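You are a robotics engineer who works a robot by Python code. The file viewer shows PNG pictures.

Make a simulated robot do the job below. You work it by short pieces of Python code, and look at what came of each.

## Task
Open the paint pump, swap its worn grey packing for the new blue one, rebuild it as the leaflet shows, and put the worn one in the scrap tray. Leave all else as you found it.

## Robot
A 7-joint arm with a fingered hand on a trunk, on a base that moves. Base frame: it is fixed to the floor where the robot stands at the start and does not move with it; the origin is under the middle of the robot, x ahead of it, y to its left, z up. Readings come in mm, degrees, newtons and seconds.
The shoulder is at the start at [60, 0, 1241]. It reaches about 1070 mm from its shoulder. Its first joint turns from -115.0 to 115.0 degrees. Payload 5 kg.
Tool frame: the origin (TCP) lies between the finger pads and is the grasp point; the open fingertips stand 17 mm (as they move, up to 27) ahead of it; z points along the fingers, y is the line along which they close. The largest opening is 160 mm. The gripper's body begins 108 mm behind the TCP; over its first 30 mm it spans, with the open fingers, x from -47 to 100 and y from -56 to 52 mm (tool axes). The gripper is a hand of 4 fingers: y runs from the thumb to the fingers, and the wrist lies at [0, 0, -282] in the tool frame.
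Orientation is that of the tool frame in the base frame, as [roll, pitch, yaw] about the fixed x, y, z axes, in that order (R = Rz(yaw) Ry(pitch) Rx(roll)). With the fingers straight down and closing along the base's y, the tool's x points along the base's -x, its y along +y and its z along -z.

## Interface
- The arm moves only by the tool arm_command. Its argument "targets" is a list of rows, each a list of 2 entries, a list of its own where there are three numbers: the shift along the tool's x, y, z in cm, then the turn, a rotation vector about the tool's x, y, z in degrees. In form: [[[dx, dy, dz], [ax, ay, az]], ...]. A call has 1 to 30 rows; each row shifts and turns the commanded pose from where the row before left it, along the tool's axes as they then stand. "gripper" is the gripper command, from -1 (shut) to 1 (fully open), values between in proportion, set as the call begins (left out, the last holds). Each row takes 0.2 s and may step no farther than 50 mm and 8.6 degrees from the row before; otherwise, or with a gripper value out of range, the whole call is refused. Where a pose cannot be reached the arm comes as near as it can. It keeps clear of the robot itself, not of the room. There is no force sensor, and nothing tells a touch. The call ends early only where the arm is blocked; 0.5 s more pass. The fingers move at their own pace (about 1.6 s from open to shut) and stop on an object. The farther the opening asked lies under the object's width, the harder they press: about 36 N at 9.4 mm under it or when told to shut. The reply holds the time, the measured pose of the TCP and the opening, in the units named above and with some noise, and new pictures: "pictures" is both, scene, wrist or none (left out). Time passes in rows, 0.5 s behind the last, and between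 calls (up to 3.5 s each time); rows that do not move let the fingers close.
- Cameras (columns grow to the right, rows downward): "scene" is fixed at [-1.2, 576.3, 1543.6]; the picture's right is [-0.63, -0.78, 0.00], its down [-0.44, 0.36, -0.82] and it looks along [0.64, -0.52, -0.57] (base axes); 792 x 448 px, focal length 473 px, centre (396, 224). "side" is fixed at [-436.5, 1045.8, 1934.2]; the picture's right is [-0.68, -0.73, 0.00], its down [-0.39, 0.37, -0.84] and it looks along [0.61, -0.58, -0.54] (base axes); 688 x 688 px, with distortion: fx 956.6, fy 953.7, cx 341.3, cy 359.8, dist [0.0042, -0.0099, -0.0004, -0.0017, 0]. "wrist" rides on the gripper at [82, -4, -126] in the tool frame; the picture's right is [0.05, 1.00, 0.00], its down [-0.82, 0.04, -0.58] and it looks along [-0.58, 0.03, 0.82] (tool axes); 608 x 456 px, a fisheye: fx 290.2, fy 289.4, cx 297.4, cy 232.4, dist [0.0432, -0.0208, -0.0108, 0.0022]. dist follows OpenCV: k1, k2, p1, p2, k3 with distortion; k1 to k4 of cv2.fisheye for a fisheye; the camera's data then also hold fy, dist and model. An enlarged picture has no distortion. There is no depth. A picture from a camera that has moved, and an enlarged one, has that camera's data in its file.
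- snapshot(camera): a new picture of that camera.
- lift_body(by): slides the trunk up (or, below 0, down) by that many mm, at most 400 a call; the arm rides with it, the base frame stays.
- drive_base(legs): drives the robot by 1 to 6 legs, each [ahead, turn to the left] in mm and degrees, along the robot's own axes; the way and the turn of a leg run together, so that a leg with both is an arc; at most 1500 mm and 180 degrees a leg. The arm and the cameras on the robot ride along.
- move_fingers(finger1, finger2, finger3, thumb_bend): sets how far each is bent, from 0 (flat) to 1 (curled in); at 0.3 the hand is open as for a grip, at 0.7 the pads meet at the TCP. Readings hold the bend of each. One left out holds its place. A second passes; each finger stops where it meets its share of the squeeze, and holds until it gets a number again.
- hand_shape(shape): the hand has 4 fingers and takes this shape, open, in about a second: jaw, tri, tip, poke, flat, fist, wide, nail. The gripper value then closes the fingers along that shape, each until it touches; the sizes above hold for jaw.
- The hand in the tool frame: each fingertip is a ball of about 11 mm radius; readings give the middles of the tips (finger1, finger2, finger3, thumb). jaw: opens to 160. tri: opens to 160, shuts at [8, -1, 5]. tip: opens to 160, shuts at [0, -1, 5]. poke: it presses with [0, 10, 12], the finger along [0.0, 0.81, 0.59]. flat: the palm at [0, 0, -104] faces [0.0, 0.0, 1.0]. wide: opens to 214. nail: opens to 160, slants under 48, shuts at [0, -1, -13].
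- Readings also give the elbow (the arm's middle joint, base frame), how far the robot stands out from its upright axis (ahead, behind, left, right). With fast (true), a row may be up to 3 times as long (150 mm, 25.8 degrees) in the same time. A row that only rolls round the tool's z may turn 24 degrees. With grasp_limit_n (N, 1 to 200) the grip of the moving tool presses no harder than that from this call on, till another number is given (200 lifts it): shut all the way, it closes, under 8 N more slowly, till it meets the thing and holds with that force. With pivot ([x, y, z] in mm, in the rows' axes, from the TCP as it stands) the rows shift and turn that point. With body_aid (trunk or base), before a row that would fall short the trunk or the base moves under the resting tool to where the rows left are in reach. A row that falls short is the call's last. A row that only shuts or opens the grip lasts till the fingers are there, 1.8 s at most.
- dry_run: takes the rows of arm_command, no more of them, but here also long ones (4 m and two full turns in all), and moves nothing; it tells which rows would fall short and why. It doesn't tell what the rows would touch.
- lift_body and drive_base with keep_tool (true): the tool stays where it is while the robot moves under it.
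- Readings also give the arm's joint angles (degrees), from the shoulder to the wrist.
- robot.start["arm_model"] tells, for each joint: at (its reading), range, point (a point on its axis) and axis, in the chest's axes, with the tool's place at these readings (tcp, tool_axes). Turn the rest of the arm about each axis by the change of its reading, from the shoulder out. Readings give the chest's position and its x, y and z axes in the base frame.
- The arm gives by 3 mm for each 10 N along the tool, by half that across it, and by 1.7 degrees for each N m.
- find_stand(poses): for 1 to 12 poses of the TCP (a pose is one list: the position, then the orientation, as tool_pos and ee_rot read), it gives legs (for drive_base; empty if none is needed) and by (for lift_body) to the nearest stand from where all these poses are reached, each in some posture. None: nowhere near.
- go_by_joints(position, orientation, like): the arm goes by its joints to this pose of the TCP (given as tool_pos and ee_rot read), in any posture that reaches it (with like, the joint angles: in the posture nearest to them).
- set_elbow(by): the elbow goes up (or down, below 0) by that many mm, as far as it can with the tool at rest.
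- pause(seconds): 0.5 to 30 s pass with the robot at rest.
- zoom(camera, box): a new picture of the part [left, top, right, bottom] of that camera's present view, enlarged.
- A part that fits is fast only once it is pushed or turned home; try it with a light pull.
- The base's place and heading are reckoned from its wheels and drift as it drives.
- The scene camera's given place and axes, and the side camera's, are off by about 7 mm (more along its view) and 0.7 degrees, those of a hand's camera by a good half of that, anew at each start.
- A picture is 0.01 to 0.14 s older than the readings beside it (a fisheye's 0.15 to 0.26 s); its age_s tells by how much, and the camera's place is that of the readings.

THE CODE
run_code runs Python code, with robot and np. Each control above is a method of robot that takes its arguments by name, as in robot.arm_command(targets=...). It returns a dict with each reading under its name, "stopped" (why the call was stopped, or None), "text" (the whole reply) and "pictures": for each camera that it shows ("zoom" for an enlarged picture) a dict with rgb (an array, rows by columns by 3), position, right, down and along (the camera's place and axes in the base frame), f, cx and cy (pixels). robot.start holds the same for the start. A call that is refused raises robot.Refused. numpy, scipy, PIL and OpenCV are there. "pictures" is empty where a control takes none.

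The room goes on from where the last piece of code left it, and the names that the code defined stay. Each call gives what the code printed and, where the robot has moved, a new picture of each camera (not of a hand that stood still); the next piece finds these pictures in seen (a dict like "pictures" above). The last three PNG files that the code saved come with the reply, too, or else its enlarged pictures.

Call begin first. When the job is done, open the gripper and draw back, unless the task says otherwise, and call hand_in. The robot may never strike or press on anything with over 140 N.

Request:
begin()

```text
The code runs in /workdir/runs/start0.
time: 0.0
tool_pos: [402.9, -482.5, 1229.1]
ee_rot: [-180.0, 0.0, 179.9]
width: 160.1
shape: jaw
bend: [0.3, 0.3, 0.3, 0.3]
fingertips: [[30.1, 90.1, 6.7], [0.2, 90.0, 6.8], [-30.2, 89.8, 7.3], [0.6, -91.8, 3.7]]
joint angles: [61.6, 25.6, 9.9, 79.4, -30.9, 89.8, -168.0]
elbow: [161.5, -174.5, 1574.0]
trunk travel left (down, up): [-850.0, 140.0]
robot x, y, heading: [-1.9, -1.2, -0.1]
stands out: [464.0, 302.0, 345.0, 591.0]
chest position: [1.5, -1.0, 1241.0]
chest axes: [[1.0, 0.0, 0.0], [0.0, 1.0, 0.0001], [0.0, -0.0001, 1.0]]
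at 0 s; pictures: scene, wrist, side
```

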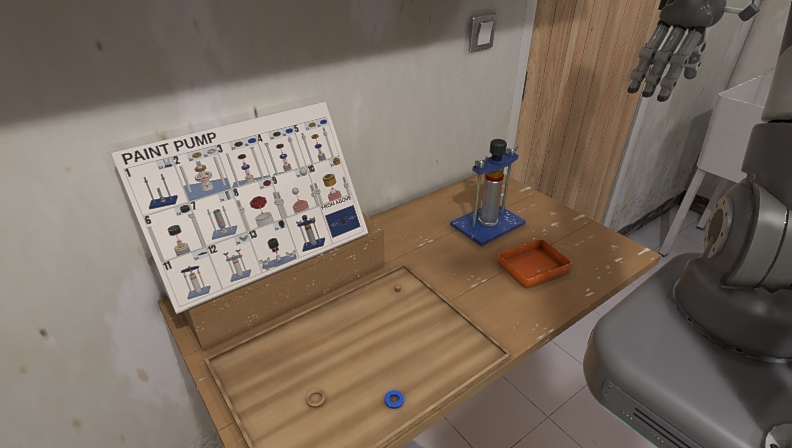

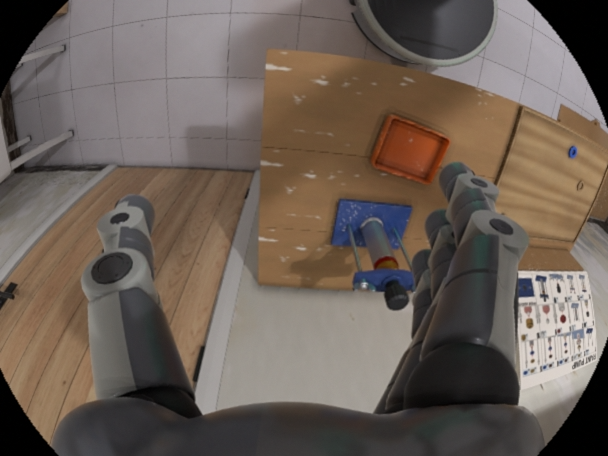

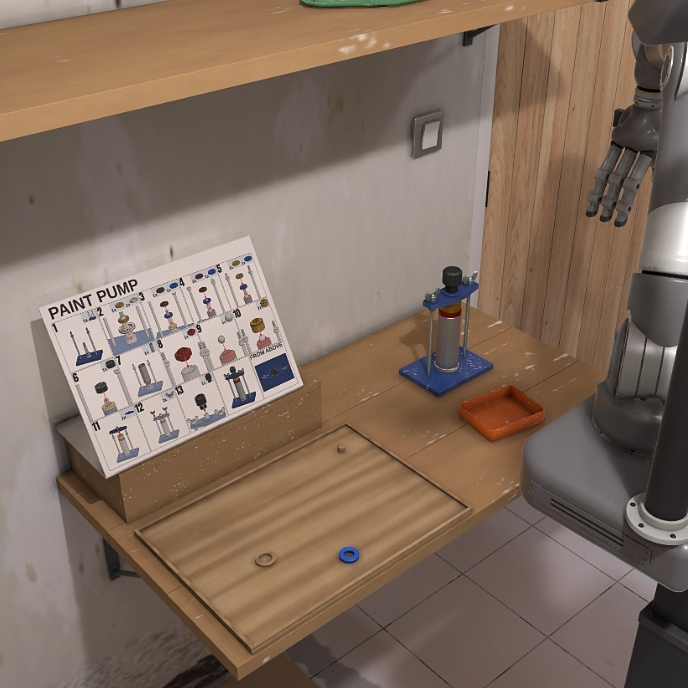

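```python
print(robot.start.keys())
print(robot.start['arm_model'])
from PIL import Image
r=robot.zoom(camera='side',box=[30,230,310,490])
print(r['text'])
print({k:(v if k!='rgb' else v.shape) for k,v in r['pictures']['zoom'].items()})
r=robot.zoom(camera='scene',box=[105,95,375,320])
r=robot.zoom(camera='side',box=[380,255,520,405])
```

```text
dict_keys(['stopped', 'text', 'time', 'tool_pos', 'ee_rot', 'width', 'shape', 'bend', 'fingertips', 'joint angles', 'elbow', 'trunk travel left (down, up)', 'robot x, y, heading', 'stands out', 'chest position', 'chest axes', 'pictures', 'arm_model'])
{'at': [61.62, 25.65, 9.87, 79.37, -30.87, 89.77, -168.03], 'range': [[-112.0, 112.0], [-18.0, 155.0], [-147.0, 147.0], [2.0, 147.0], [-164.0, 164.0], [-164.0, 164.0], [-172.0, 172.0]], 'point': [[60.0, 0.1, -99.9], [60.0, 0.1, 0.1], [83.8, -44.1, 104.7], [162.2, -174.9, 332.0], [241.6, -279.9, 338.3], [402.3, -482.6, 270.8], [402.3, -482.6, 200.8]], 'axis': [[0.0, -0.0001, -1.0], [0.8798, 0.4754, 0.0], [0.2057, -0.3807, 0.9015], [0.7934, 0.6042, 0.0741], [0.601, -0.7582, -0.2527], [0.8474, 0.1787, -0.5], [0.0003, -0.0004, -1.0]], 'slides': [False, False, False, False, False, False, False], 'tcp': [402.4, -482.7, -10.9], 'tool_axes': [[-1.0, 0.0008, -0.0003], [0.0008, 1.0, -0.0004], [0.0003, -0.0004, -1.0]]}
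2.46 times; it has an f, cx and cy of its own
{'position': array([-436.5, 1045.8, 1934.2]), 'right': array([-0.6837, -0.7298,  0.    ]), 'down': array([-0.3932,  0.3684, -0.8424]), 'along': array([ 0.6148, -0.5759, -0.5388]), 'f': 2355.1, 'cx': 764.9, 'cy': 343.4, 'age_s': 0.04, 'rgb': (688, 688, 3)}
at 0 s; pictures: 002_zoom.png, 003_zoom.png, 004_zoom.png
```

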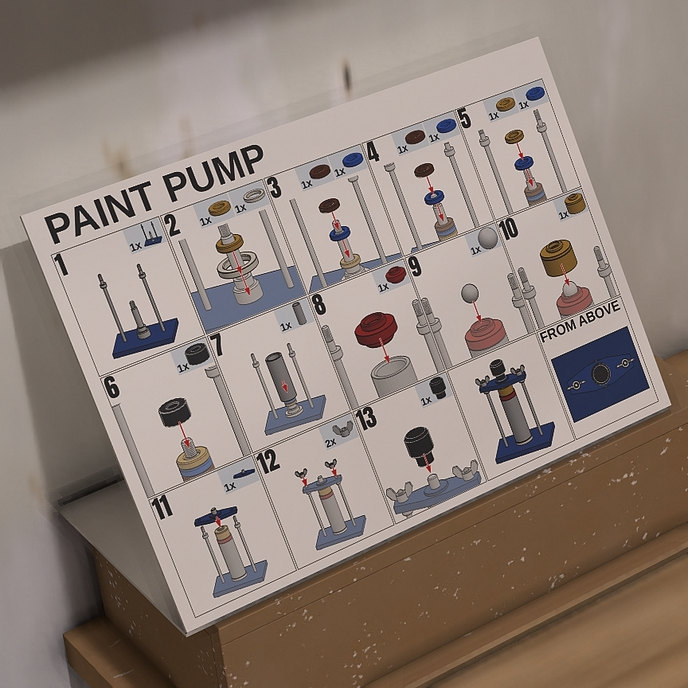

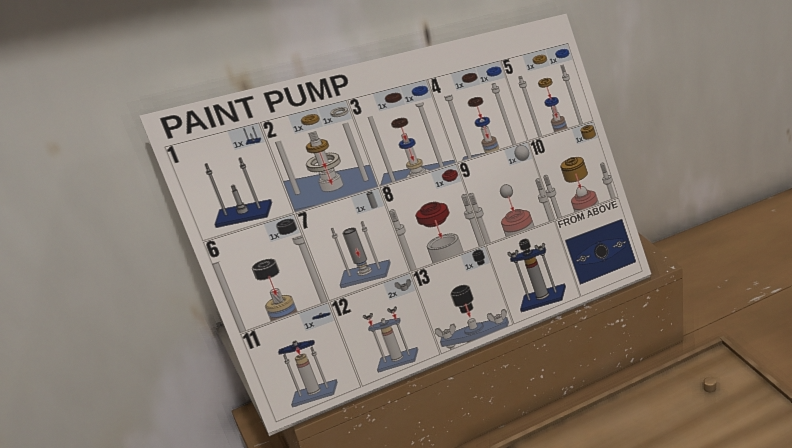

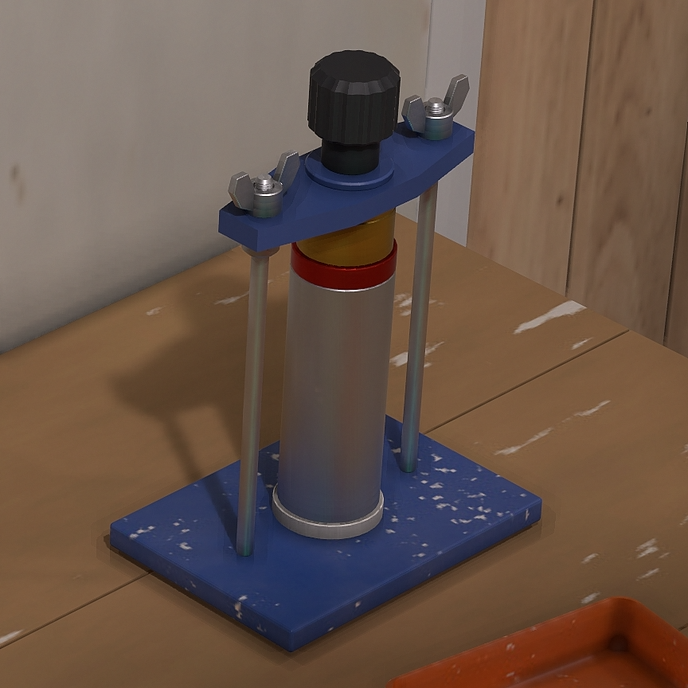

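```python
r=robot.zoom(camera='side',box=[50,290,160,400])
r=robot.zoom(camera='side',box=[130,260,230,360])
r=robot.zoom(camera='side',box=[190,250,290,350])
```

```text
at 0 s; pictures: 005_zoom.png, 006_zoom.png, 007_zoom.png
```

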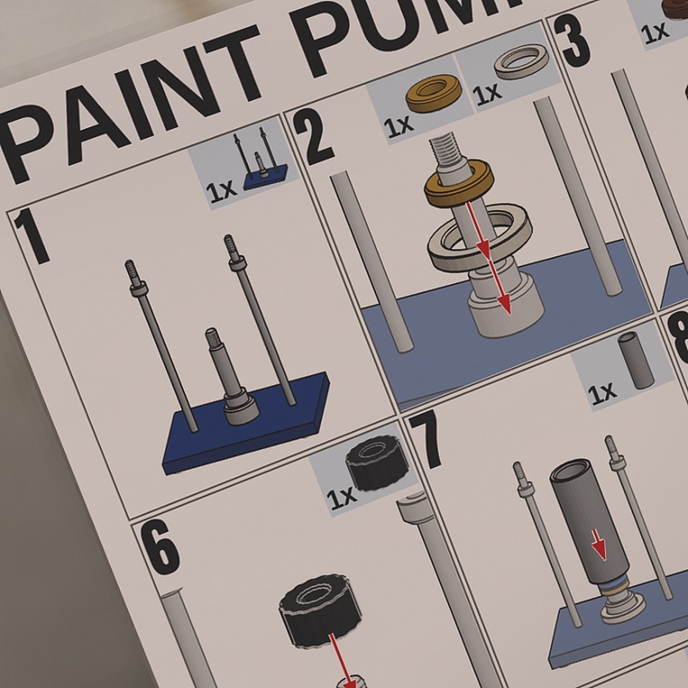

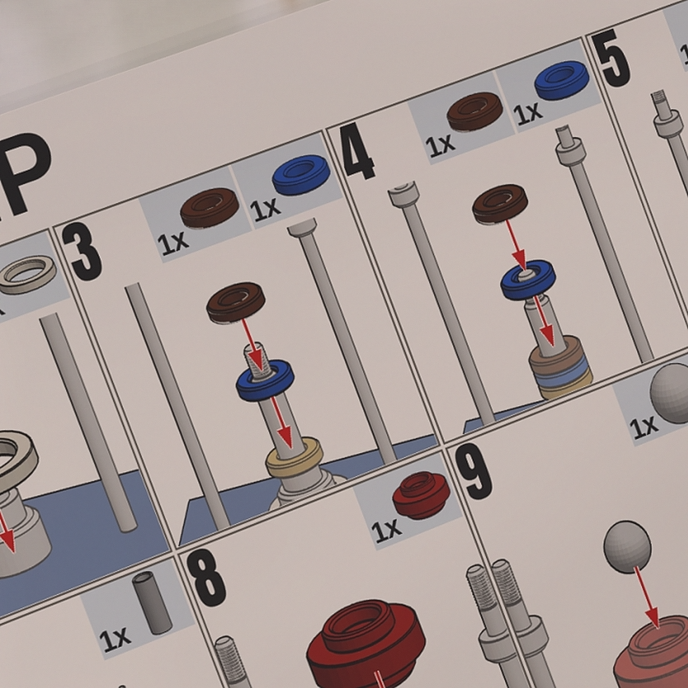

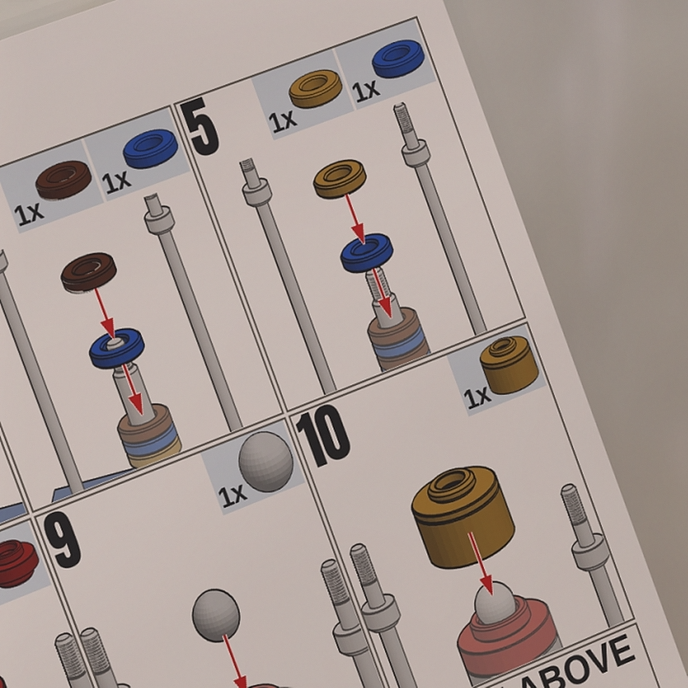

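```python
r=robot.zoom(camera='side',box=[75,370,185,480])
r=robot.zoom(camera='side',box=[150,330,260,440])
r=robot.zoom(camera='side',box=[205,310,305,410])
```

```text
at 0 s; pictures: 008_zoom.png, 009_zoom.png, 010_zoom.png
```

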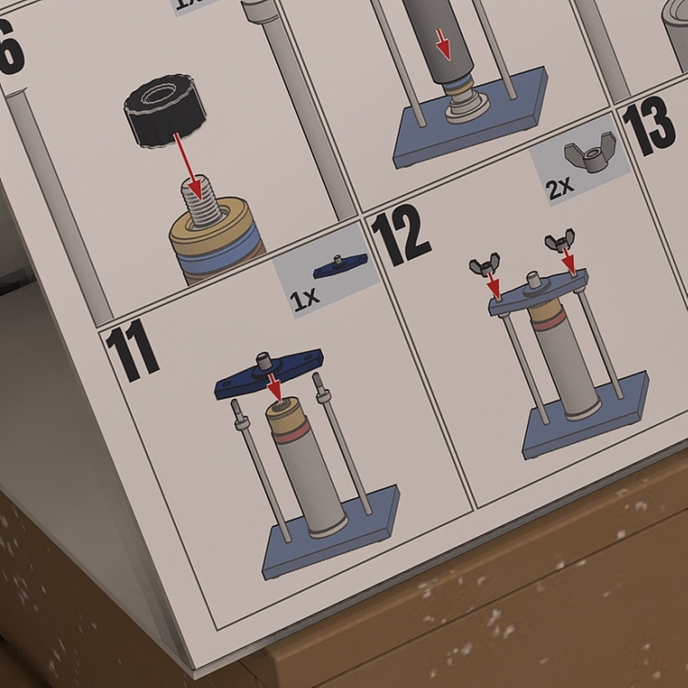

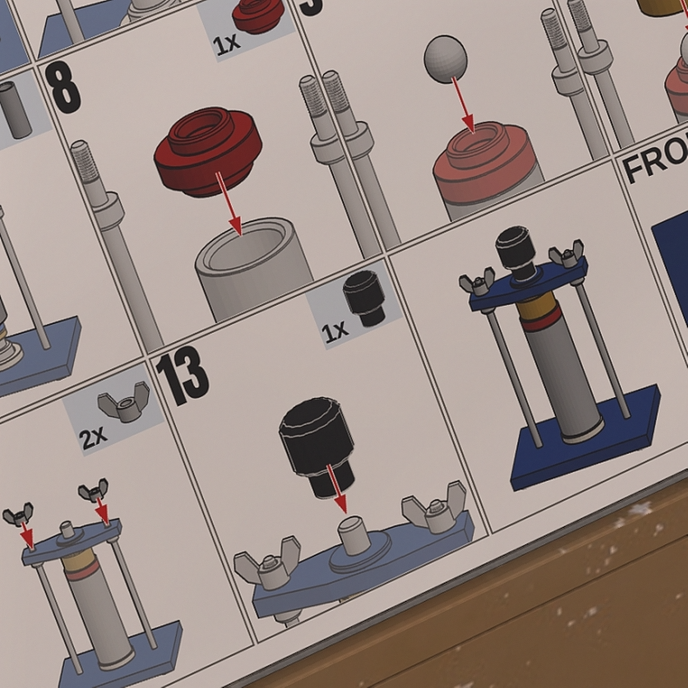

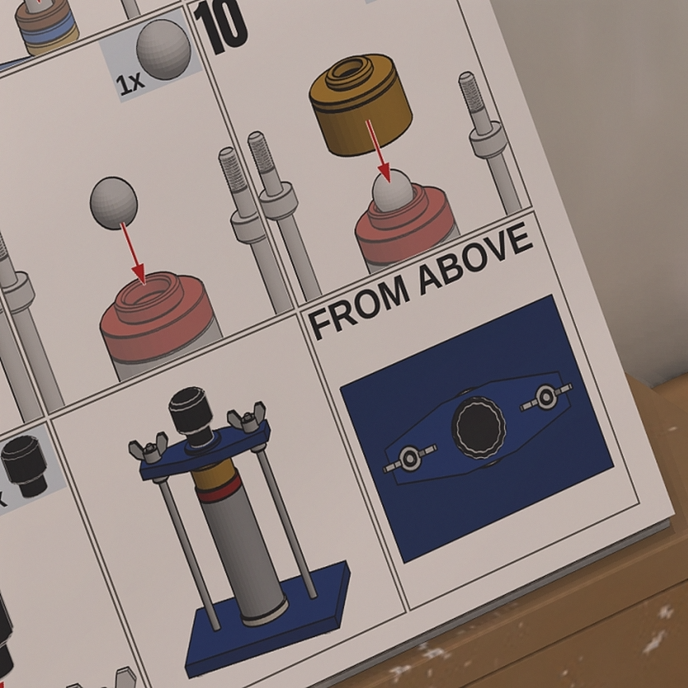

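```python
r=robot.zoom(camera='side',box=[245,500,365,620])
r=robot.zoom(camera='side',box=[290,400,400,510])
r=robot.zoom(camera='side',box=[415,255,490,330])
```

```text
at 0 s; pictures: 011_zoom.png, 012_zoom.png, 013_zoom.png
```

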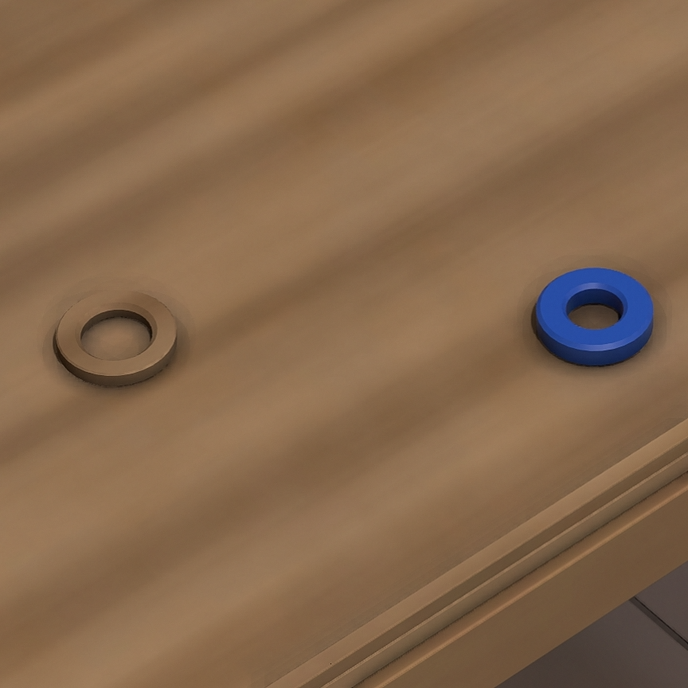

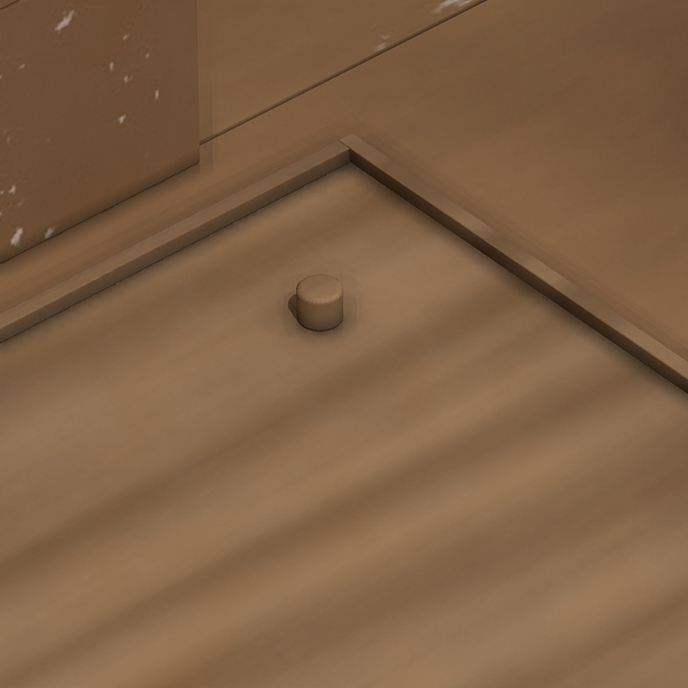

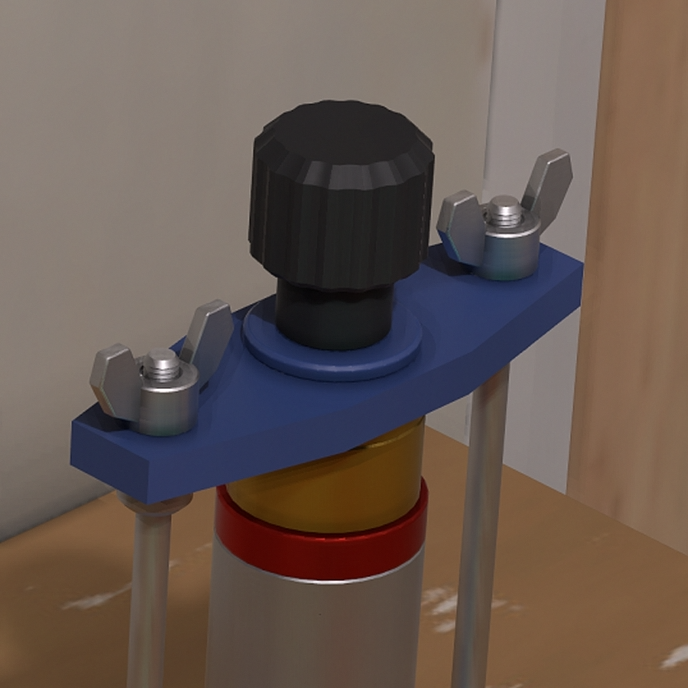

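```python
import cv2, json, pickle
from scipy.spatial.transform import Rotation as Rot
from scipy.optimize import least_squares
np.set_printoptions(precision=2,suppress=True,linewidth=160)
P0=robot.start['pictures']
for k,v in P0.items(): print(k,{a:(b if a!='rgb' else b.shape) for a,b in v.items()})
def camR(p): return np.array([p['right'],p['down'],p['along']],float).T
def pixdir(p,uv):
    uv=np.array(uv,float).reshape(-1,1,2)
    K=np.array([[p['f'],0,p['cx']],[0,p.get('fy',p['f']),p['cy']],[0,0,1.]])
    if p.get('model','')=='fisheye' or ('dist' in p and len(p['dist'])==4):
        n=cv2.fisheye.undistortPoints(uv,K,np.array(p['dist'],float))
    elif 'dist' in p: n=cv2.undistortPoints(uv,K,np.array(p['dist'],float))
    else: n=cv2.undistortPoints(uv,K,None)
    n=n.reshape(-1,2); d=np.c_[n,np.ones(len(n))]
    return d/np.linalg.norm(d,axis=1)[:,None]
def ray(p,uv):
    return np.array(p['position'],float), camR(p)@pixdir(p,uv)[0]
def tri(obs):
    A=np.zeros((3,3));b=np.zeros(3);rs=[]
    for p,uv in obs:
        o,d=ray(p,uv);M=np.eye(3)-np.outer(d,d);A+=M;b+=M@o;rs.append((o,M))
    X=np.linalg.solve(A,b)
    return X,[round(float(np.linalg.norm(M@(X-o))),1) for o,M in rs]
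def onz(p,uv,z):
    o,d=ray(p,uv); return o+d*(z-o[2])/d[2]
S,D,W=P0['scene'],P0['side'],P0['wrist']
pts={'knob top':((498,143),(452,270),(398,301)),'blue':((394,398),(349,553),(573,151)),'woodring':((316,398),(265,559),(580,185)),'peg':((397,287),(341,447),None),
'base front':((481,244),(439,394),(411,206)),'base right':((525,221),(493,365),(339,200)),'base left':((450,223),(400,371),None),
'mat far r':((405,266),(347,425),None),'mat near r':((510,355),(472,510),(522,106)),'table near r':((660,256),None,(267,49)),'leaf tr':((326,101),(248,236),None),'leaf tl':((112,152),(38,306),None),'leaf br':((369,232),(303,385),None),'switch':((484,33),(430,133),None),'tray':((535,262),(502,412),(410,150))}
for k,v in pts.items():
    print(k,*tri([(c,u) for c,u in zip((S,D,W),v) if u is not None]))
```

```text
scene {'position': array([  -1.2,  576.3, 1543.6]), 'right': array([-0.63, -0.78,  0.  ]), 'down': array([-0.44,  0.36, -0.82]), 'along': array([ 0.64, -0.52, -0.57]), 'f': 472.9, 'cx': 396.0, 'cy': 224.0, 'age_s': 0.021, 'rgb': (448, 792, 3)}
wrist {'position': array([ 321. , -488.1, 1355.7]), 'right': array([-0.05,  1.  , -0.  ]), 'down': array([0.82, 0.04, 0.58]), 'along': array([ 0.58,  0.03, -0.82]), 'f': 290.2, 'cx': 297.4, 'cy': 232.4, 'fy': 289.4, 'dist': array([ 0.04, -0.02, -0.01,  0.  ]), 'model': 'fisheye', 'age_s': 0.254, 'rgb': (456, 608, 3)}
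side {'position': array([-436.5, 1045.8, 1934.2]), 'right': array([-0.68, -0.73,  0.  ]), 'down': array([-0.39,  0.37, -0.84]), 'along': array([ 0.61, -0.58, -0.54]), 'f': 956.6, 'cx': 341.3, 'cy': 359.8, 'fy': 953.7, 'dist': array([ 0.  , -0.01, -0.  , -0.  ,  0.  ]), 'model': 'radial', 'age_s': 0.04, 'rgb': (688, 688, 3)}
knob top [ 675.19 -299.92 1044.24] [2.8, 2.4, 0.6]
blue [403.5  247.66 810.3 ] [4.7, 5.0, 1.1]
woodring [493.82 354.34 805.43] [4.9, 5.6, 2.0]
peg [580.18  98.58 859.01] [4.4, 4.4]
base front [ 619.53 -214.42  806.81] [3.4, 4.9, 2.0]
base right [ 613.96 -383.92  808.2 ] [1.9, 4.8, 3.1]
base left [ 491.21   44.87 1046.44] [5.9, 5.9]
mat far r [637.66  28.53 843.03] [4.4, 4.4]
mat near r [339.63   9.02 803.9 ] [2.1, 4.1, 3.0]
table near r [ 314.35 -544.06  791.37] [3.0, 3.0]
leaf tr [ 810.4   103.07 1204.49] [2.5, 2.5]
leaf tl [ 850.32  493.69 1195.23] [2.0, 2.0]
leaf br [672.64 103.92 953.73] [3.5, 3.5]
switch [ 859.87 -419.95 1254.99] [2.9, 2.9]
tray [ 483.85 -253.44  813.49] [1.1, 3.7, 4.3]
at 0 s; pictures: none, as the robot has not moved
```

```python
def onx(p,uv,x):
    o,d=ray(p,uv); return o+d*(x-o[0])/d[0]
for uv in [(465,42),(497,25),(470,33),(0,140),(0,115),(590,0),(520,0),(0,32),(165,0)]:
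    print(uv,[onx(D,uv,x) for x in (865,)], onz(D,uv,1550),onz(D,uv,1600))
for uv in [(57,478),(240,668),(478,308),(598,370)]:
    print(uv,onz(D,uv,800))
for uv in [(135,533),(254,652),(472,510),(347,425),(341,451),(265,559),(349,553)]:
    print(uv,onz(D,uv,805))
for uv in [(206,357),(510,355),(405,266),(397,290),(316,398),(394,398)]:
    print(uv,onz(S,uv,805))
r=robot.zoom(camera='side',box=[340,0,688,200])
r=robot.zoom(camera='wrist',box=[310,180,450,320])
print({k:(v if k!='rgb' else v.shape) for k,v in r['pictures']['zoom'].items()})
print(W['dist'].tolist(), W['right'].tolist())
```

```text
(465, 42) [array([ 865.  , -524.8 , 1422.92])] [ 541.51 -134.43 1550.  ] [ 414.23   19.17 1600.  ]
(497, 25) [array([ 865.  , -626.64, 1440.75])] [ 576.85 -256.36 1550.  ] [ 444.97  -86.9  1600.  ]
(470, 33) [array([ 865.  , -538.95, 1438.75])] [ 572.76 -183.1  1550.  ] [ 441.41  -23.17 1600.  ]
(0, 140) [array([ 865.  ,  495.65, 1460.72])] [ 619.58  599.39 1550.  ] [ 482.14  657.49 1600.  ]
(0, 115) [array([ 865.  ,  488.43, 1495.69])] [ 703.81  557.46 1550.  ] [ 555.41  621.01 1600.  ]
(590, 0) [array([ 865.  , -967.02, 1442.58])] [ 580.61 -527.21 1550.  ] [ 448.25 -322.5  1600.  ]
(520, 0) [array([ 865.  , -698.69, 1481.2 ])] [ 667.34 -433.76 1550.  ] [ 523.69 -241.21 1600.  ]
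(0, 32) [array([ 865.  ,  465.51, 1606.62])] [1089.95  365.22 1550.  ] [ 891.29  453.79 1600.  ]
(165, 0) [array([ 865.  ,  195.41, 1609.79])] [1104.85   38.69 1550.  ] [ 904.26  169.76 1600.  ]
(57, 478) [919.6  492.41 800.  ]
(240, 668) [346.73 514.64 800.  ]
(478, 308) [ 802.05 -565.12  800.  ]
(598, 370) [ 447.33 -544.21  800.  ]
(135, 533) [691.04 471.33 805.  ]
(254, 652) [352.28 483.76 805.  ]
(472, 510) [335.88   7.21 805.  ]
(347, 425) [668.92  -5.15 805.  ]
(341, 451) [616.2   60.47 805.  ]
(265, 559) [491.15 349.31 805.  ]
(349, 553) [406.39 238.56 805.  ]
(206, 357) [710.15 478.22 805.  ]
(510, 355) [339.09  12.4  805.  ]
(405, 266) [678.47  -2.62 805.  ]
(397, 290) [624.12  66.73 805.  ]
(316, 398) [495.03 359.11 805.  ]
(394, 398) [406.88 250.31 805.  ]
{'position': array([ 321. , -488.1, 1355.7]), 'right': array([-0.05,  1.  , -0.  ]), 'down': array([0.82, 0.04, 0.58]), 'along': array([ 0.58,  0.03, -0.82]), 'f': 1108.2, 'cx': -48.2, 'cy': 225.6, 'age_s': 0.254, 'rgb': (608, 608, 3)}
[0.0432, -0.0208, -0.0108, 0.0022] [-0.0511, 0.9987, -0.0001]
at 0 s; pictures: 014_zoom.png, 015_zoom.png
```

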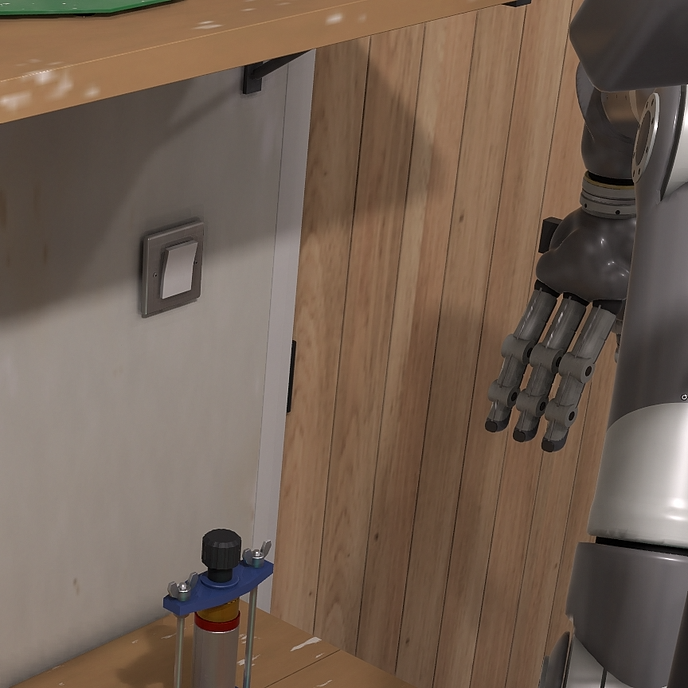

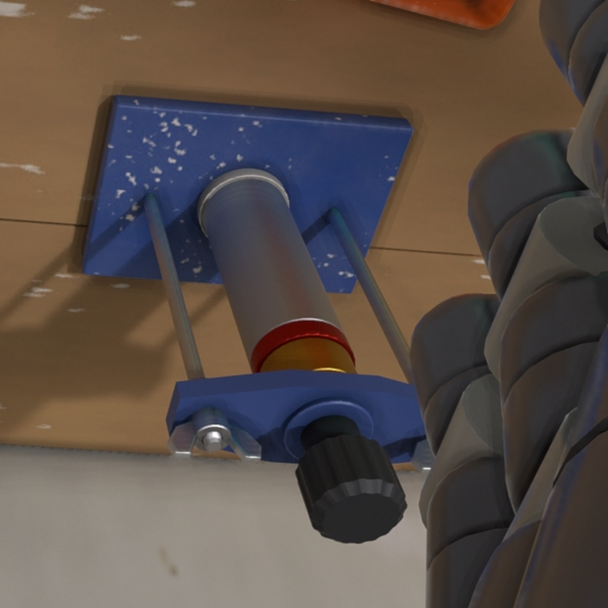

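```python
L=[]
for i in range(8):
    r=robot.pause(seconds=0.5); L.append(list(r['tool_pos'])+list(r['ee_rot'])+[r['width']])
print(r['text']); print(np.array(L))
for sh in ['tri','tip','nail']:
    r=robot.hand_shape(shape=sh); print(sh,r['fingertips'],r['bend'],r['width'])
    for g in [0,-0.5,-0.7,-1]:
        r=robot.arm_command(targets=[[[0,0,0],[0,0,0]]],gripper=g); print('  ',g,r['width'],np.array(r['fingertips']).tolist(),r['bend'])
r=robot.arm_command(targets=[[[0,0,0],[0,0,0]]],gripper=-0.6)
r=robot.zoom(camera='scene',box=[590,0,792,160])
```

```text
time: 4.1
tool_pos: [402.9, -482.5, 1229.1]
ee_rot: [-180.0, 0.0, 179.9]
width: 160.1
shape: jaw
bend: [0.3, 0.3, 0.3, 0.3]
fingertips: [[30.1, 90.1, 6.7], [0.2, 90.0, 6.8], [-30.2, 89.8, 7.3], [0.6, -91.8, 3.7]]
joint angles: [61.6, 25.6, 9.9, 79.4, -30.9, 89.8, -168.0]
elbow: [161.5, -174.5, 1574.0]
trunk travel left (down, up): [-850.0, 140.0]
robot x, y, heading: [-1.9, -1.2, -0.1]
stands out: [465.0, 302.0, 345.0, 591.0]
chest position: [1.6, -1.1, 1241.0]
chest axes: [[1.0, 0.0, 0.0], [0.0, 1.0, 0.0001], [0.0, -0.0001, 1.0]]
[[ 402.8 -482.6 1229.1 -180.     0.   179.9  160.1]
 [ 402.9 -482.5 1229.1 -180.     0.   179.9  160.1]
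 [ 402.9 -482.5 1229.1 -180.     0.   179.9  160.1]
 [ 402.9 -482.5 1229.1 -180.     0.   179.9  160.1]
 [ 402.9 -482.5 1229.1 -180.     0.   179.9  160.1]
 [ 402.9 -482.5 1229.1 -180.     0.   179.9  160.1]
 [ 402.9 -482.5 1229.1 -180.     0.   179.9  160.1]
 [ 402.9 -482.5 1229.1 -180.     0.   179.9  160.1]]
tri [[30.1, 90.1, 6.7], [0.2, 90.0, 6.8], [-30.1, 123.8, -13.9], [0.7, -93.4, 3.8]] [0.3, 0.3, 0.02, 0.27] 160.1
   0 78.9 [[29.6, 49.5, 6.0], [0.4, 49.8, 6.1], [-29.9, 124.9, -15.5], [0.1, -52.7, 4.6]] [0.5, 0.5, 0.01, 0.5]
   -0.5 39.0 [[30.0, 29.5, 5.3], [-0.4, 29.7, 6.4], [-29.9, 124.9, -15.5], [1.0, -31.4, 4.5]] [0.6, 0.6, 0.01, 0.61]
   -0.7 23.2 [[30.4, 22.9, 6.5], [-0.2, 23.2, 7.2], [-29.9, 124.9, -15.5], [-0.2, -24.1, 3.3]] [0.64, 0.64, 0.01, 0.64]
   -1 0.0 [[29.6, 3.9, 4.9], [0.5, 7.5, 7.4], [-29.5, 123.9, -14.3], [-0.3, -11.1, 4.7]] [0.72, 0.71, 0.01, 0.7]
tip [[29.9, 118.9, -10.3], [-0.7, 82.1, 9.3], [-30.7, 123.2, -12.9], [-0.6, -82.4, 8.9]] [0.07, 0.33, 0.02, 0.32] 159.4
   0 80.2 [[29.9, 124.3, -14.7], [-0.1, 49.6, 6.9], [-30.3, 124.4, -14.8], [-0.3, -54.3, 3.4]] [0.01, 0.5, 0.02, 0.5]
   -0.5 39.8 [[29.6, 122.3, -13.1], [0.0, 29.9, 5.4], [-30.0, 125.4, -14.6], [0.2, -33.0, 4.2]] [0.02, 0.6, 0.02, 0.6]
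   -0.7 23.1 [[30.6, 123.7, -14.5], [0.2, 21.6, 6.2], [-30.1, 121.1, -10.8], [0.0, -25.1, 4.3]] [0.02, 0.65, 0.04, 0.64]
   -1 0.2 [[30.1, 118.7, -8.8], [-0.6, 7.2, 6.0], [-29.8, 112.5, -4.4], [0.2, -8.8, 3.0]] [0.07, 0.71, 0.1, 0.7]
nail [[30.4, 121.9, -11.9], [0.4, 81.4, 9.1], [-29.8, 124.8, -14.7], [-0.2, -85.9, 6.6]] [0.03, 0.34, 0.0, 0.32] 158.6
   0 80.3 [[30.5, 125.1, -14.4], [0.0, 50.3, 6.6], [-29.5, 121.5, -12.1], [0.5, -54.3, 3.9]] [0.01, 0.5, 0.02, 0.49]
   -0.5 38.8 [[30.5, 123.8, -15.2], [0.1, 29.8, -11.4], [-30.1, 124.0, -13.9], [-0.6, -32.9, -14.0]] [0.02, 0.65, 0.02, 0.5]
   -0.7 24.1 [[29.3, 120.8, -10.8], [0.5, 21.9, -11.4], [-29.8, 124.5, -15.3], [-0.3, -25.3, -14.0]] [0.04, 0.7, 0.0, 0.54]
   -1 0.1 [[30.5, 123.7, -14.6], [0.6, 8.4, -11.1], [-29.8, 124.5, -15.3], [-0.1, -12.7, -13.4]] [0.02, 0.75, 0.0, 0.84]
at 28 s; pictures: scene, wrist, side, 040_zoom.png
```

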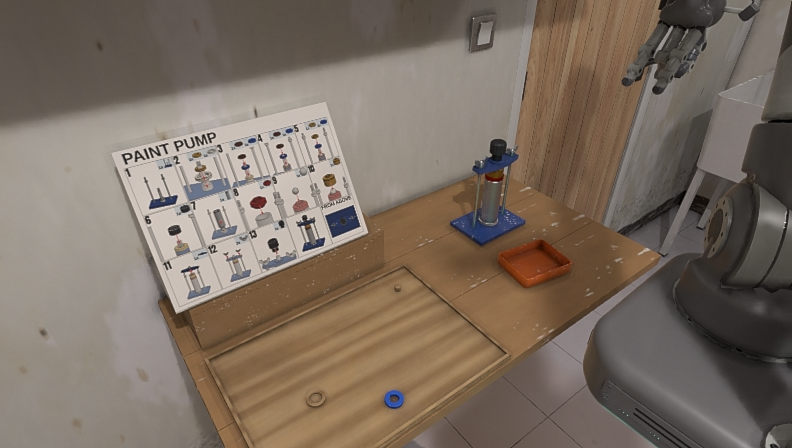

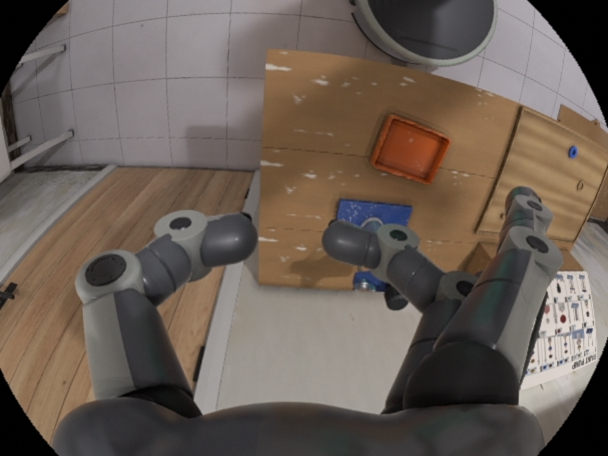

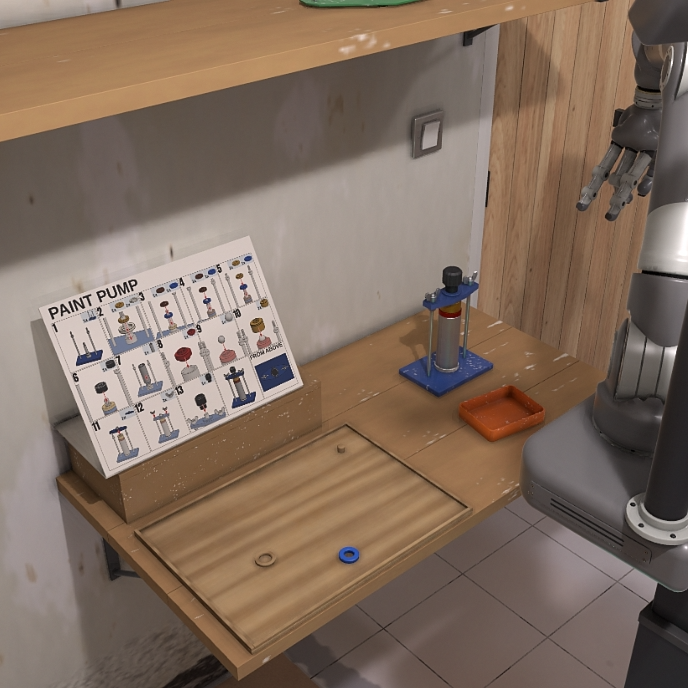

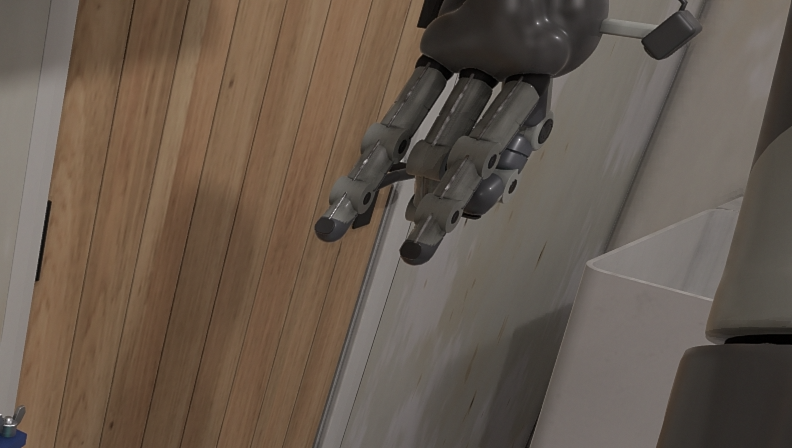

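```python
import os,time
RD=np.diag([-1.,1,-1])
def Rz(a): return Rot.from_euler('z',a,degrees=True).as_matrix()
def Ry(a): return Rot.from_euler('y',a,degrees=True).as_matrix()
def Rx(a): return Rot.from_euler('x',a,degrees=True).as_matrix()
def ori(yaw=0,tilt=0,roll=0): return Rz(yaw)@Ry(-tilt)@RD@Rz(roll)
def poseof(r): return np.array(r['tool_pos'],float), Rot.from_euler('xyz',r['ee_rot'],degrees=True).as_matrix()
class St: pass
st=St(); st.r=robot.pause(seconds=0.5); st.p,st.R=poseof(st.r); st.R=RD.copy()
def rows_for(wps,step=20,astep=6,p=None,R=None):
    p=st.p.copy() if p is None else p.copy(); R=st.R.copy() if R is None else R.copy(); rows=[];ps=[]
    for q,Q in wps:
        q=np.array(q,float); Q=R.copy() if Q is None else Q
        rv=Rot.from_matrix(R.T@Q).as_rotvec(degrees=True)
        ast=astep
        n=max(1,int(np.ceil(max(np.linalg.norm(q-p)/step,np.linalg.norm(rv)/ast)-1e-6)))
        d=(q-p)/n
        for i in range(n):
            rows.append([(R.T@d/10).tolist(),(rv/n).tolist()])
            p=p+d; R=R@Rot.from_rotvec(rv/n,degrees=True).as_matrix(); ps.append((p.copy(),R.copy()))
    return rows,ps
def err():
    p,R=poseof(st.r); return p-st.p, Rot.from_matrix(R@st.R.T).as_rotvec(degrees=True)
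def show(tag=''):
    e,a=err(); r=st.r
    print(tag,'pos',np.array(r['tool_pos']),'e',e,'a',a,'w',r['width'],'q',np.round(r['joint angles']).astype(int).tolist(),'elb',np.round(r['elbow']).astype(int).tolist(),'STOP '+str(r['stopped']) if r['stopped'] else '')
class Stop(Exception): pass
def path(wps,step=20,astep=6,v=True,**kw):
    rows,ps=rows_for(wps,step,astep)
    for i in range(0,len(rows),30):
        st.r=robot.arm_command(targets=rows[i:i+30],**kw)
        st.p,st.R=ps[min(i+30,len(rows))-1]
        if st.r['stopped']:
            show('stopped'); print(st.r['text']); st.p,st.R=poseof(st.r); raise Stop()
    if v: show()
    return st.r
def go(p=None,R=None,**kw): return path([(st.p if p is None else p,R)],**kw)
def rel(d,**kw): return go(st.p+np.array(d,float),None,**kw)
Z=[[0,0,0],[0,0,0]]
def grip(w,n=None,v=True):
    kw={} if n is None else {'grasp_limit_n':n}
    st.r=robot.arm_command(targets=[Z],gripper=float(np.clip(w/80-1,-1,1)),**kw)
    if v: print('grip',w,'->',st.r['width'],np.array(st.r['fingertips'])[[1,3]].tolist(),err()[0])
    return st.r
def dry(wps):
    rows,ps=rows_for(wps,1e4,90); print(robot.dry_run(targets=rows)['text'])
def wait(s=0.5):
    st.r=robot.pause(seconds=s); return st.r
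st.r=robot.hand_shape(shape='tip')
dry([((520,-300,1150),RD)])
go((520,-300,1150),RD,step=30)
print(st.r['text'])
```

```text
every row is in reach
fingertips at the last pose, as now bent (base frame): [[490.0, -176.0, 1166.0], [520.0, -210.0, 1144.0], [550.0, -175.0, 1166.0], [520.0, -390.0, 1146.0]]
 pos [ 519.4 -299.4 1150. ] e [-0.6  0.6  0. ] a [-0.1  0.1 -0.2] w 159.8 q [45, 23, 15, 96, -27, 73, -138] elb [200, -124, 1585] 
time: 31.0
tool_pos: [519.4, -299.4, 1150.0]
ee_rot: [-179.9, -0.1, 179.8]
width: 159.8
shape: tip
bend: [0.02, 0.29, 0.01, 0.27]
fingertips: [[29.8, 123.9, -15.0], [0.3, 91.3, 6.7], [-29.8, 124.5, -15.3], [0.3, -93.5, 5.2]]
joint angles: [44.7, 23.1, 14.8, 95.7, -27.0, 73.1, -138.1]
elbow: [200.4, -124.2, 1584.7]
joints allow a turn about the tool's z of: [360.0, -40.0]
trunk travel left (down, up): [-850.0, 140.0]
robot x, y, heading: [-1.9, -1.2, -0.1]
stands out: [587.0, 302.0, 345.0, 410.0]
chest position: [1.4, -1.0, 1241.0]
chest axes: [[1.0, 0.0, 0.0001], [0.0, 1.0, 0.0001], [-0.0001, -0.0001, 1.0]]
at 31 s; pictures: scene, wrist, side
```

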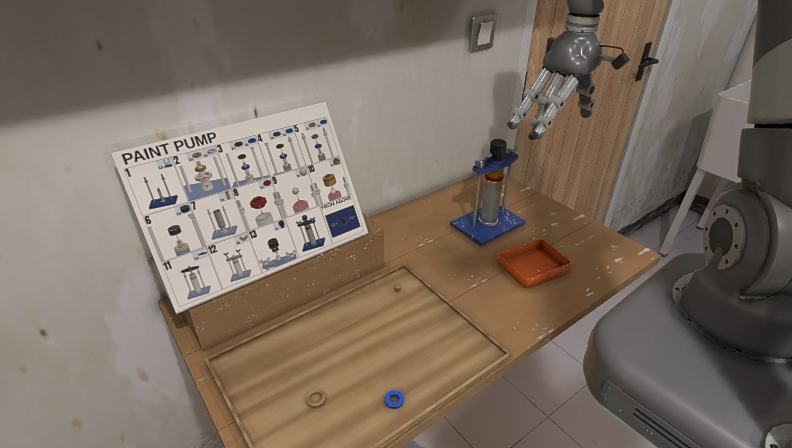

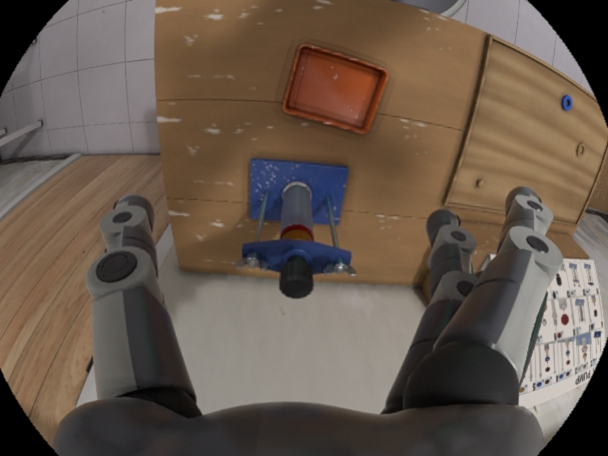

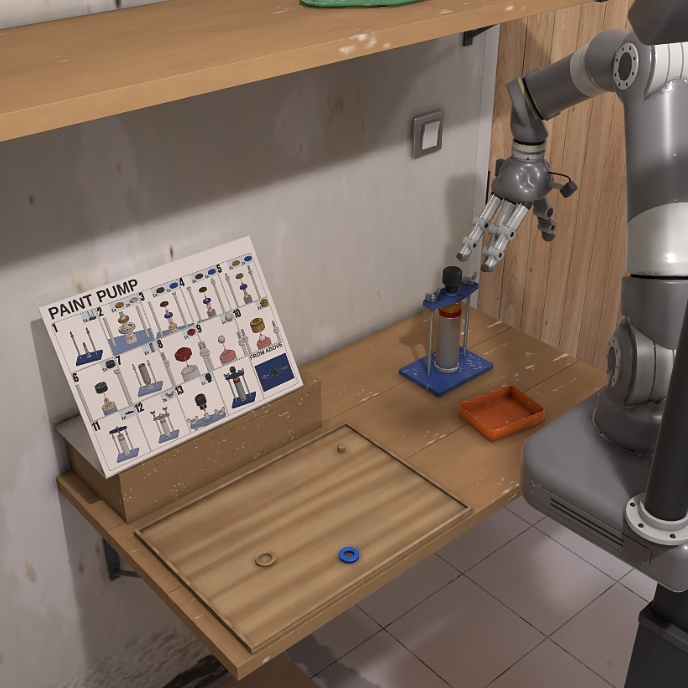

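```python
def proj(p,X):
    X=np.atleast_2d(np.array(X,float)); Xc=(X-np.array(p['position']))@camR(p)
    x=Xc[:,0]/Xc[:,2]; y=Xc[:,1]/Xc[:,2]
    if p.get('model')=='fisheye':
        r=np.hypot(Xc[:,0],Xc[:,1])+1e-12; th=np.arctan2(r,Xc[:,2]); k=p['dist']
        td=th*(1+k[0]*th**2+k[1]*th**4+k[2]*th**6+k[3]*th**8); x=Xc[:,0]/r*td; y=Xc[:,1]/r*td
    return np.c_[p['f']*x+p['cx'],p.get('fy',p['f'])*y+p['cy']]
pW,RW=poseof(robot.start)
HE0_t=RW.T@(W['position']-pW); HE0_R=RW.T@camR(W)
u,_,vt=np.linalg.svd(HE0_R); HE0_R=u@vt
print(HE0_t,HE0_R)
HE=St(); HE.t=HE0_t.copy(); HE.R=HE0_R.copy()
def wcam(p,R,base=None):
    c={k:v for k,v in (W if base is None else base).items() if k!='rgb' or base is not None}
    Rc=R@HE.R; c.update(position=p+R@HE.t,right=Rc[:,0],down=Rc[:,1],along=Rc[:,2]); return c
VIEWS=[]
def look(T,half,minpx=50,w=0.5):
    if w: wait(w)
    p,R=poseof(st.r); c=wcam(p,R); uv=proj(c,T)[0]
    h=max(minpx,290*half/np.linalg.norm(np.array(T)-c['position'])); h=min(h,225)
    u=np.clip(uv[0],h,608-h); v=np.clip(uv[1],h,456-h)
    z=robot.zoom(camera='wrist',box=[int(u-h),int(v-h),int(u-h)+int(2*h),int(v-h)+int(2*h)])['pictures']['zoom']
    z=dict(z); z['raw']={k:z[k] for k in ('position','right','down','along')}
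    z['tp'],z['tR'],z['cp'],z['cR'],z['q']=p,R,st.p.copy(),st.R.copy(),np.array(st.r['joint angles'])
    z=wcam(p,R,z); VIEWS.append(z); return z
def viewpose(T,R,d): return np.array(T,float)-R@(HE.t+HE.R[:,2]*d)
def save(name,*ims,w=None):
    ims=[i['rgb'] if isinstance(i,dict) else i for i in ims]
    h=max(i.shape[0] for i in ims); ims=[np.pad(i,((0,h-i.shape[0]),(0,0),(0,0))) for i in ims]
    Image.fromarray(np.hstack(ims).astype(np.uint8)).save(name+'.png')
T=np.array([440,-440,800.])
go((450,-440,1100),RD,step=30)
cal=[]
for yaw,tilt,roll,d in [(0,0,0,300),(0,-20,0,260),(-30,10,0,300),(0,0,45,260),(0,0,90,280)]:
    R=ori(yaw,tilt,roll); p=viewpose(T,R,d); print(p)
    go(p,R,step=30,astep=8); cal.append(look(T,110))
save('a',*cal[:3]); save('b',*cal[3:])
```

```text
[  81.89   -5.74 -126.6 ] [[ 0.05 -0.82 -0.58]
 [ 1.    0.04  0.03]
 [ 0.   -0.58  0.82]]
 pos [ 447.2 -439.4 1099.4] e [-2.8  0.6 -0.6] a [ 0.1 -0.  -0.1] w 159.8 q [57, 31, 11, 91, -26, 69, -153] elb [191, -190, 1553] 
[ 348.86 -443.4   918.3 ]
 pos [ 348.4 -446.4  918.7] e [-0.46 -3.    0.4 ] a [-0.  -0.1 -0.1] w 159.8 q [64, 41, 9, 106, -21, 39, -149] elb [188, -254, 1507] 
[ 405.33 -442.18  903.76]
 pos [ 403.7 -444.   902.8] e [-1.63 -1.82 -0.96] a [-0.   0.  -0.2] w 159.8 q [45, 54, -1, 85, -34, 67, -142] elb [297, -234, 1437] 
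[ 342.78 -387.79  900.68]
 pos [ 343.  -387.4  900.8] e [0.22 0.39 0.12] a [ 0.09 -0.05 -0.08] w 159.8 q [64, 36, 9, 123, -6, 14, -118] elb [177, -233, 1530] 
[ 390.32 -393.41  885.65]
 pos [ 389.5 -396.1  885.9] e [-0.82 -2.69  0.25] a [ 0.07  0.07 -0.4 ] w 159.8 q [49, 43, -1, 108, -6, 33, -105] elb [252, -223, 1497] 
[ 437.21 -360.39  901.97]
 pos [ 436.6 -362.2  904.1] e [-0.61 -1.81  2.13] a [-0.2 -0.2 -0.4] w 159.8 q [34, 42, -12, 108, 7, 36, -66] elb [296, -170, 1502]
at 42 s; pictures: scene, wrist, side, a.png, b.png
```

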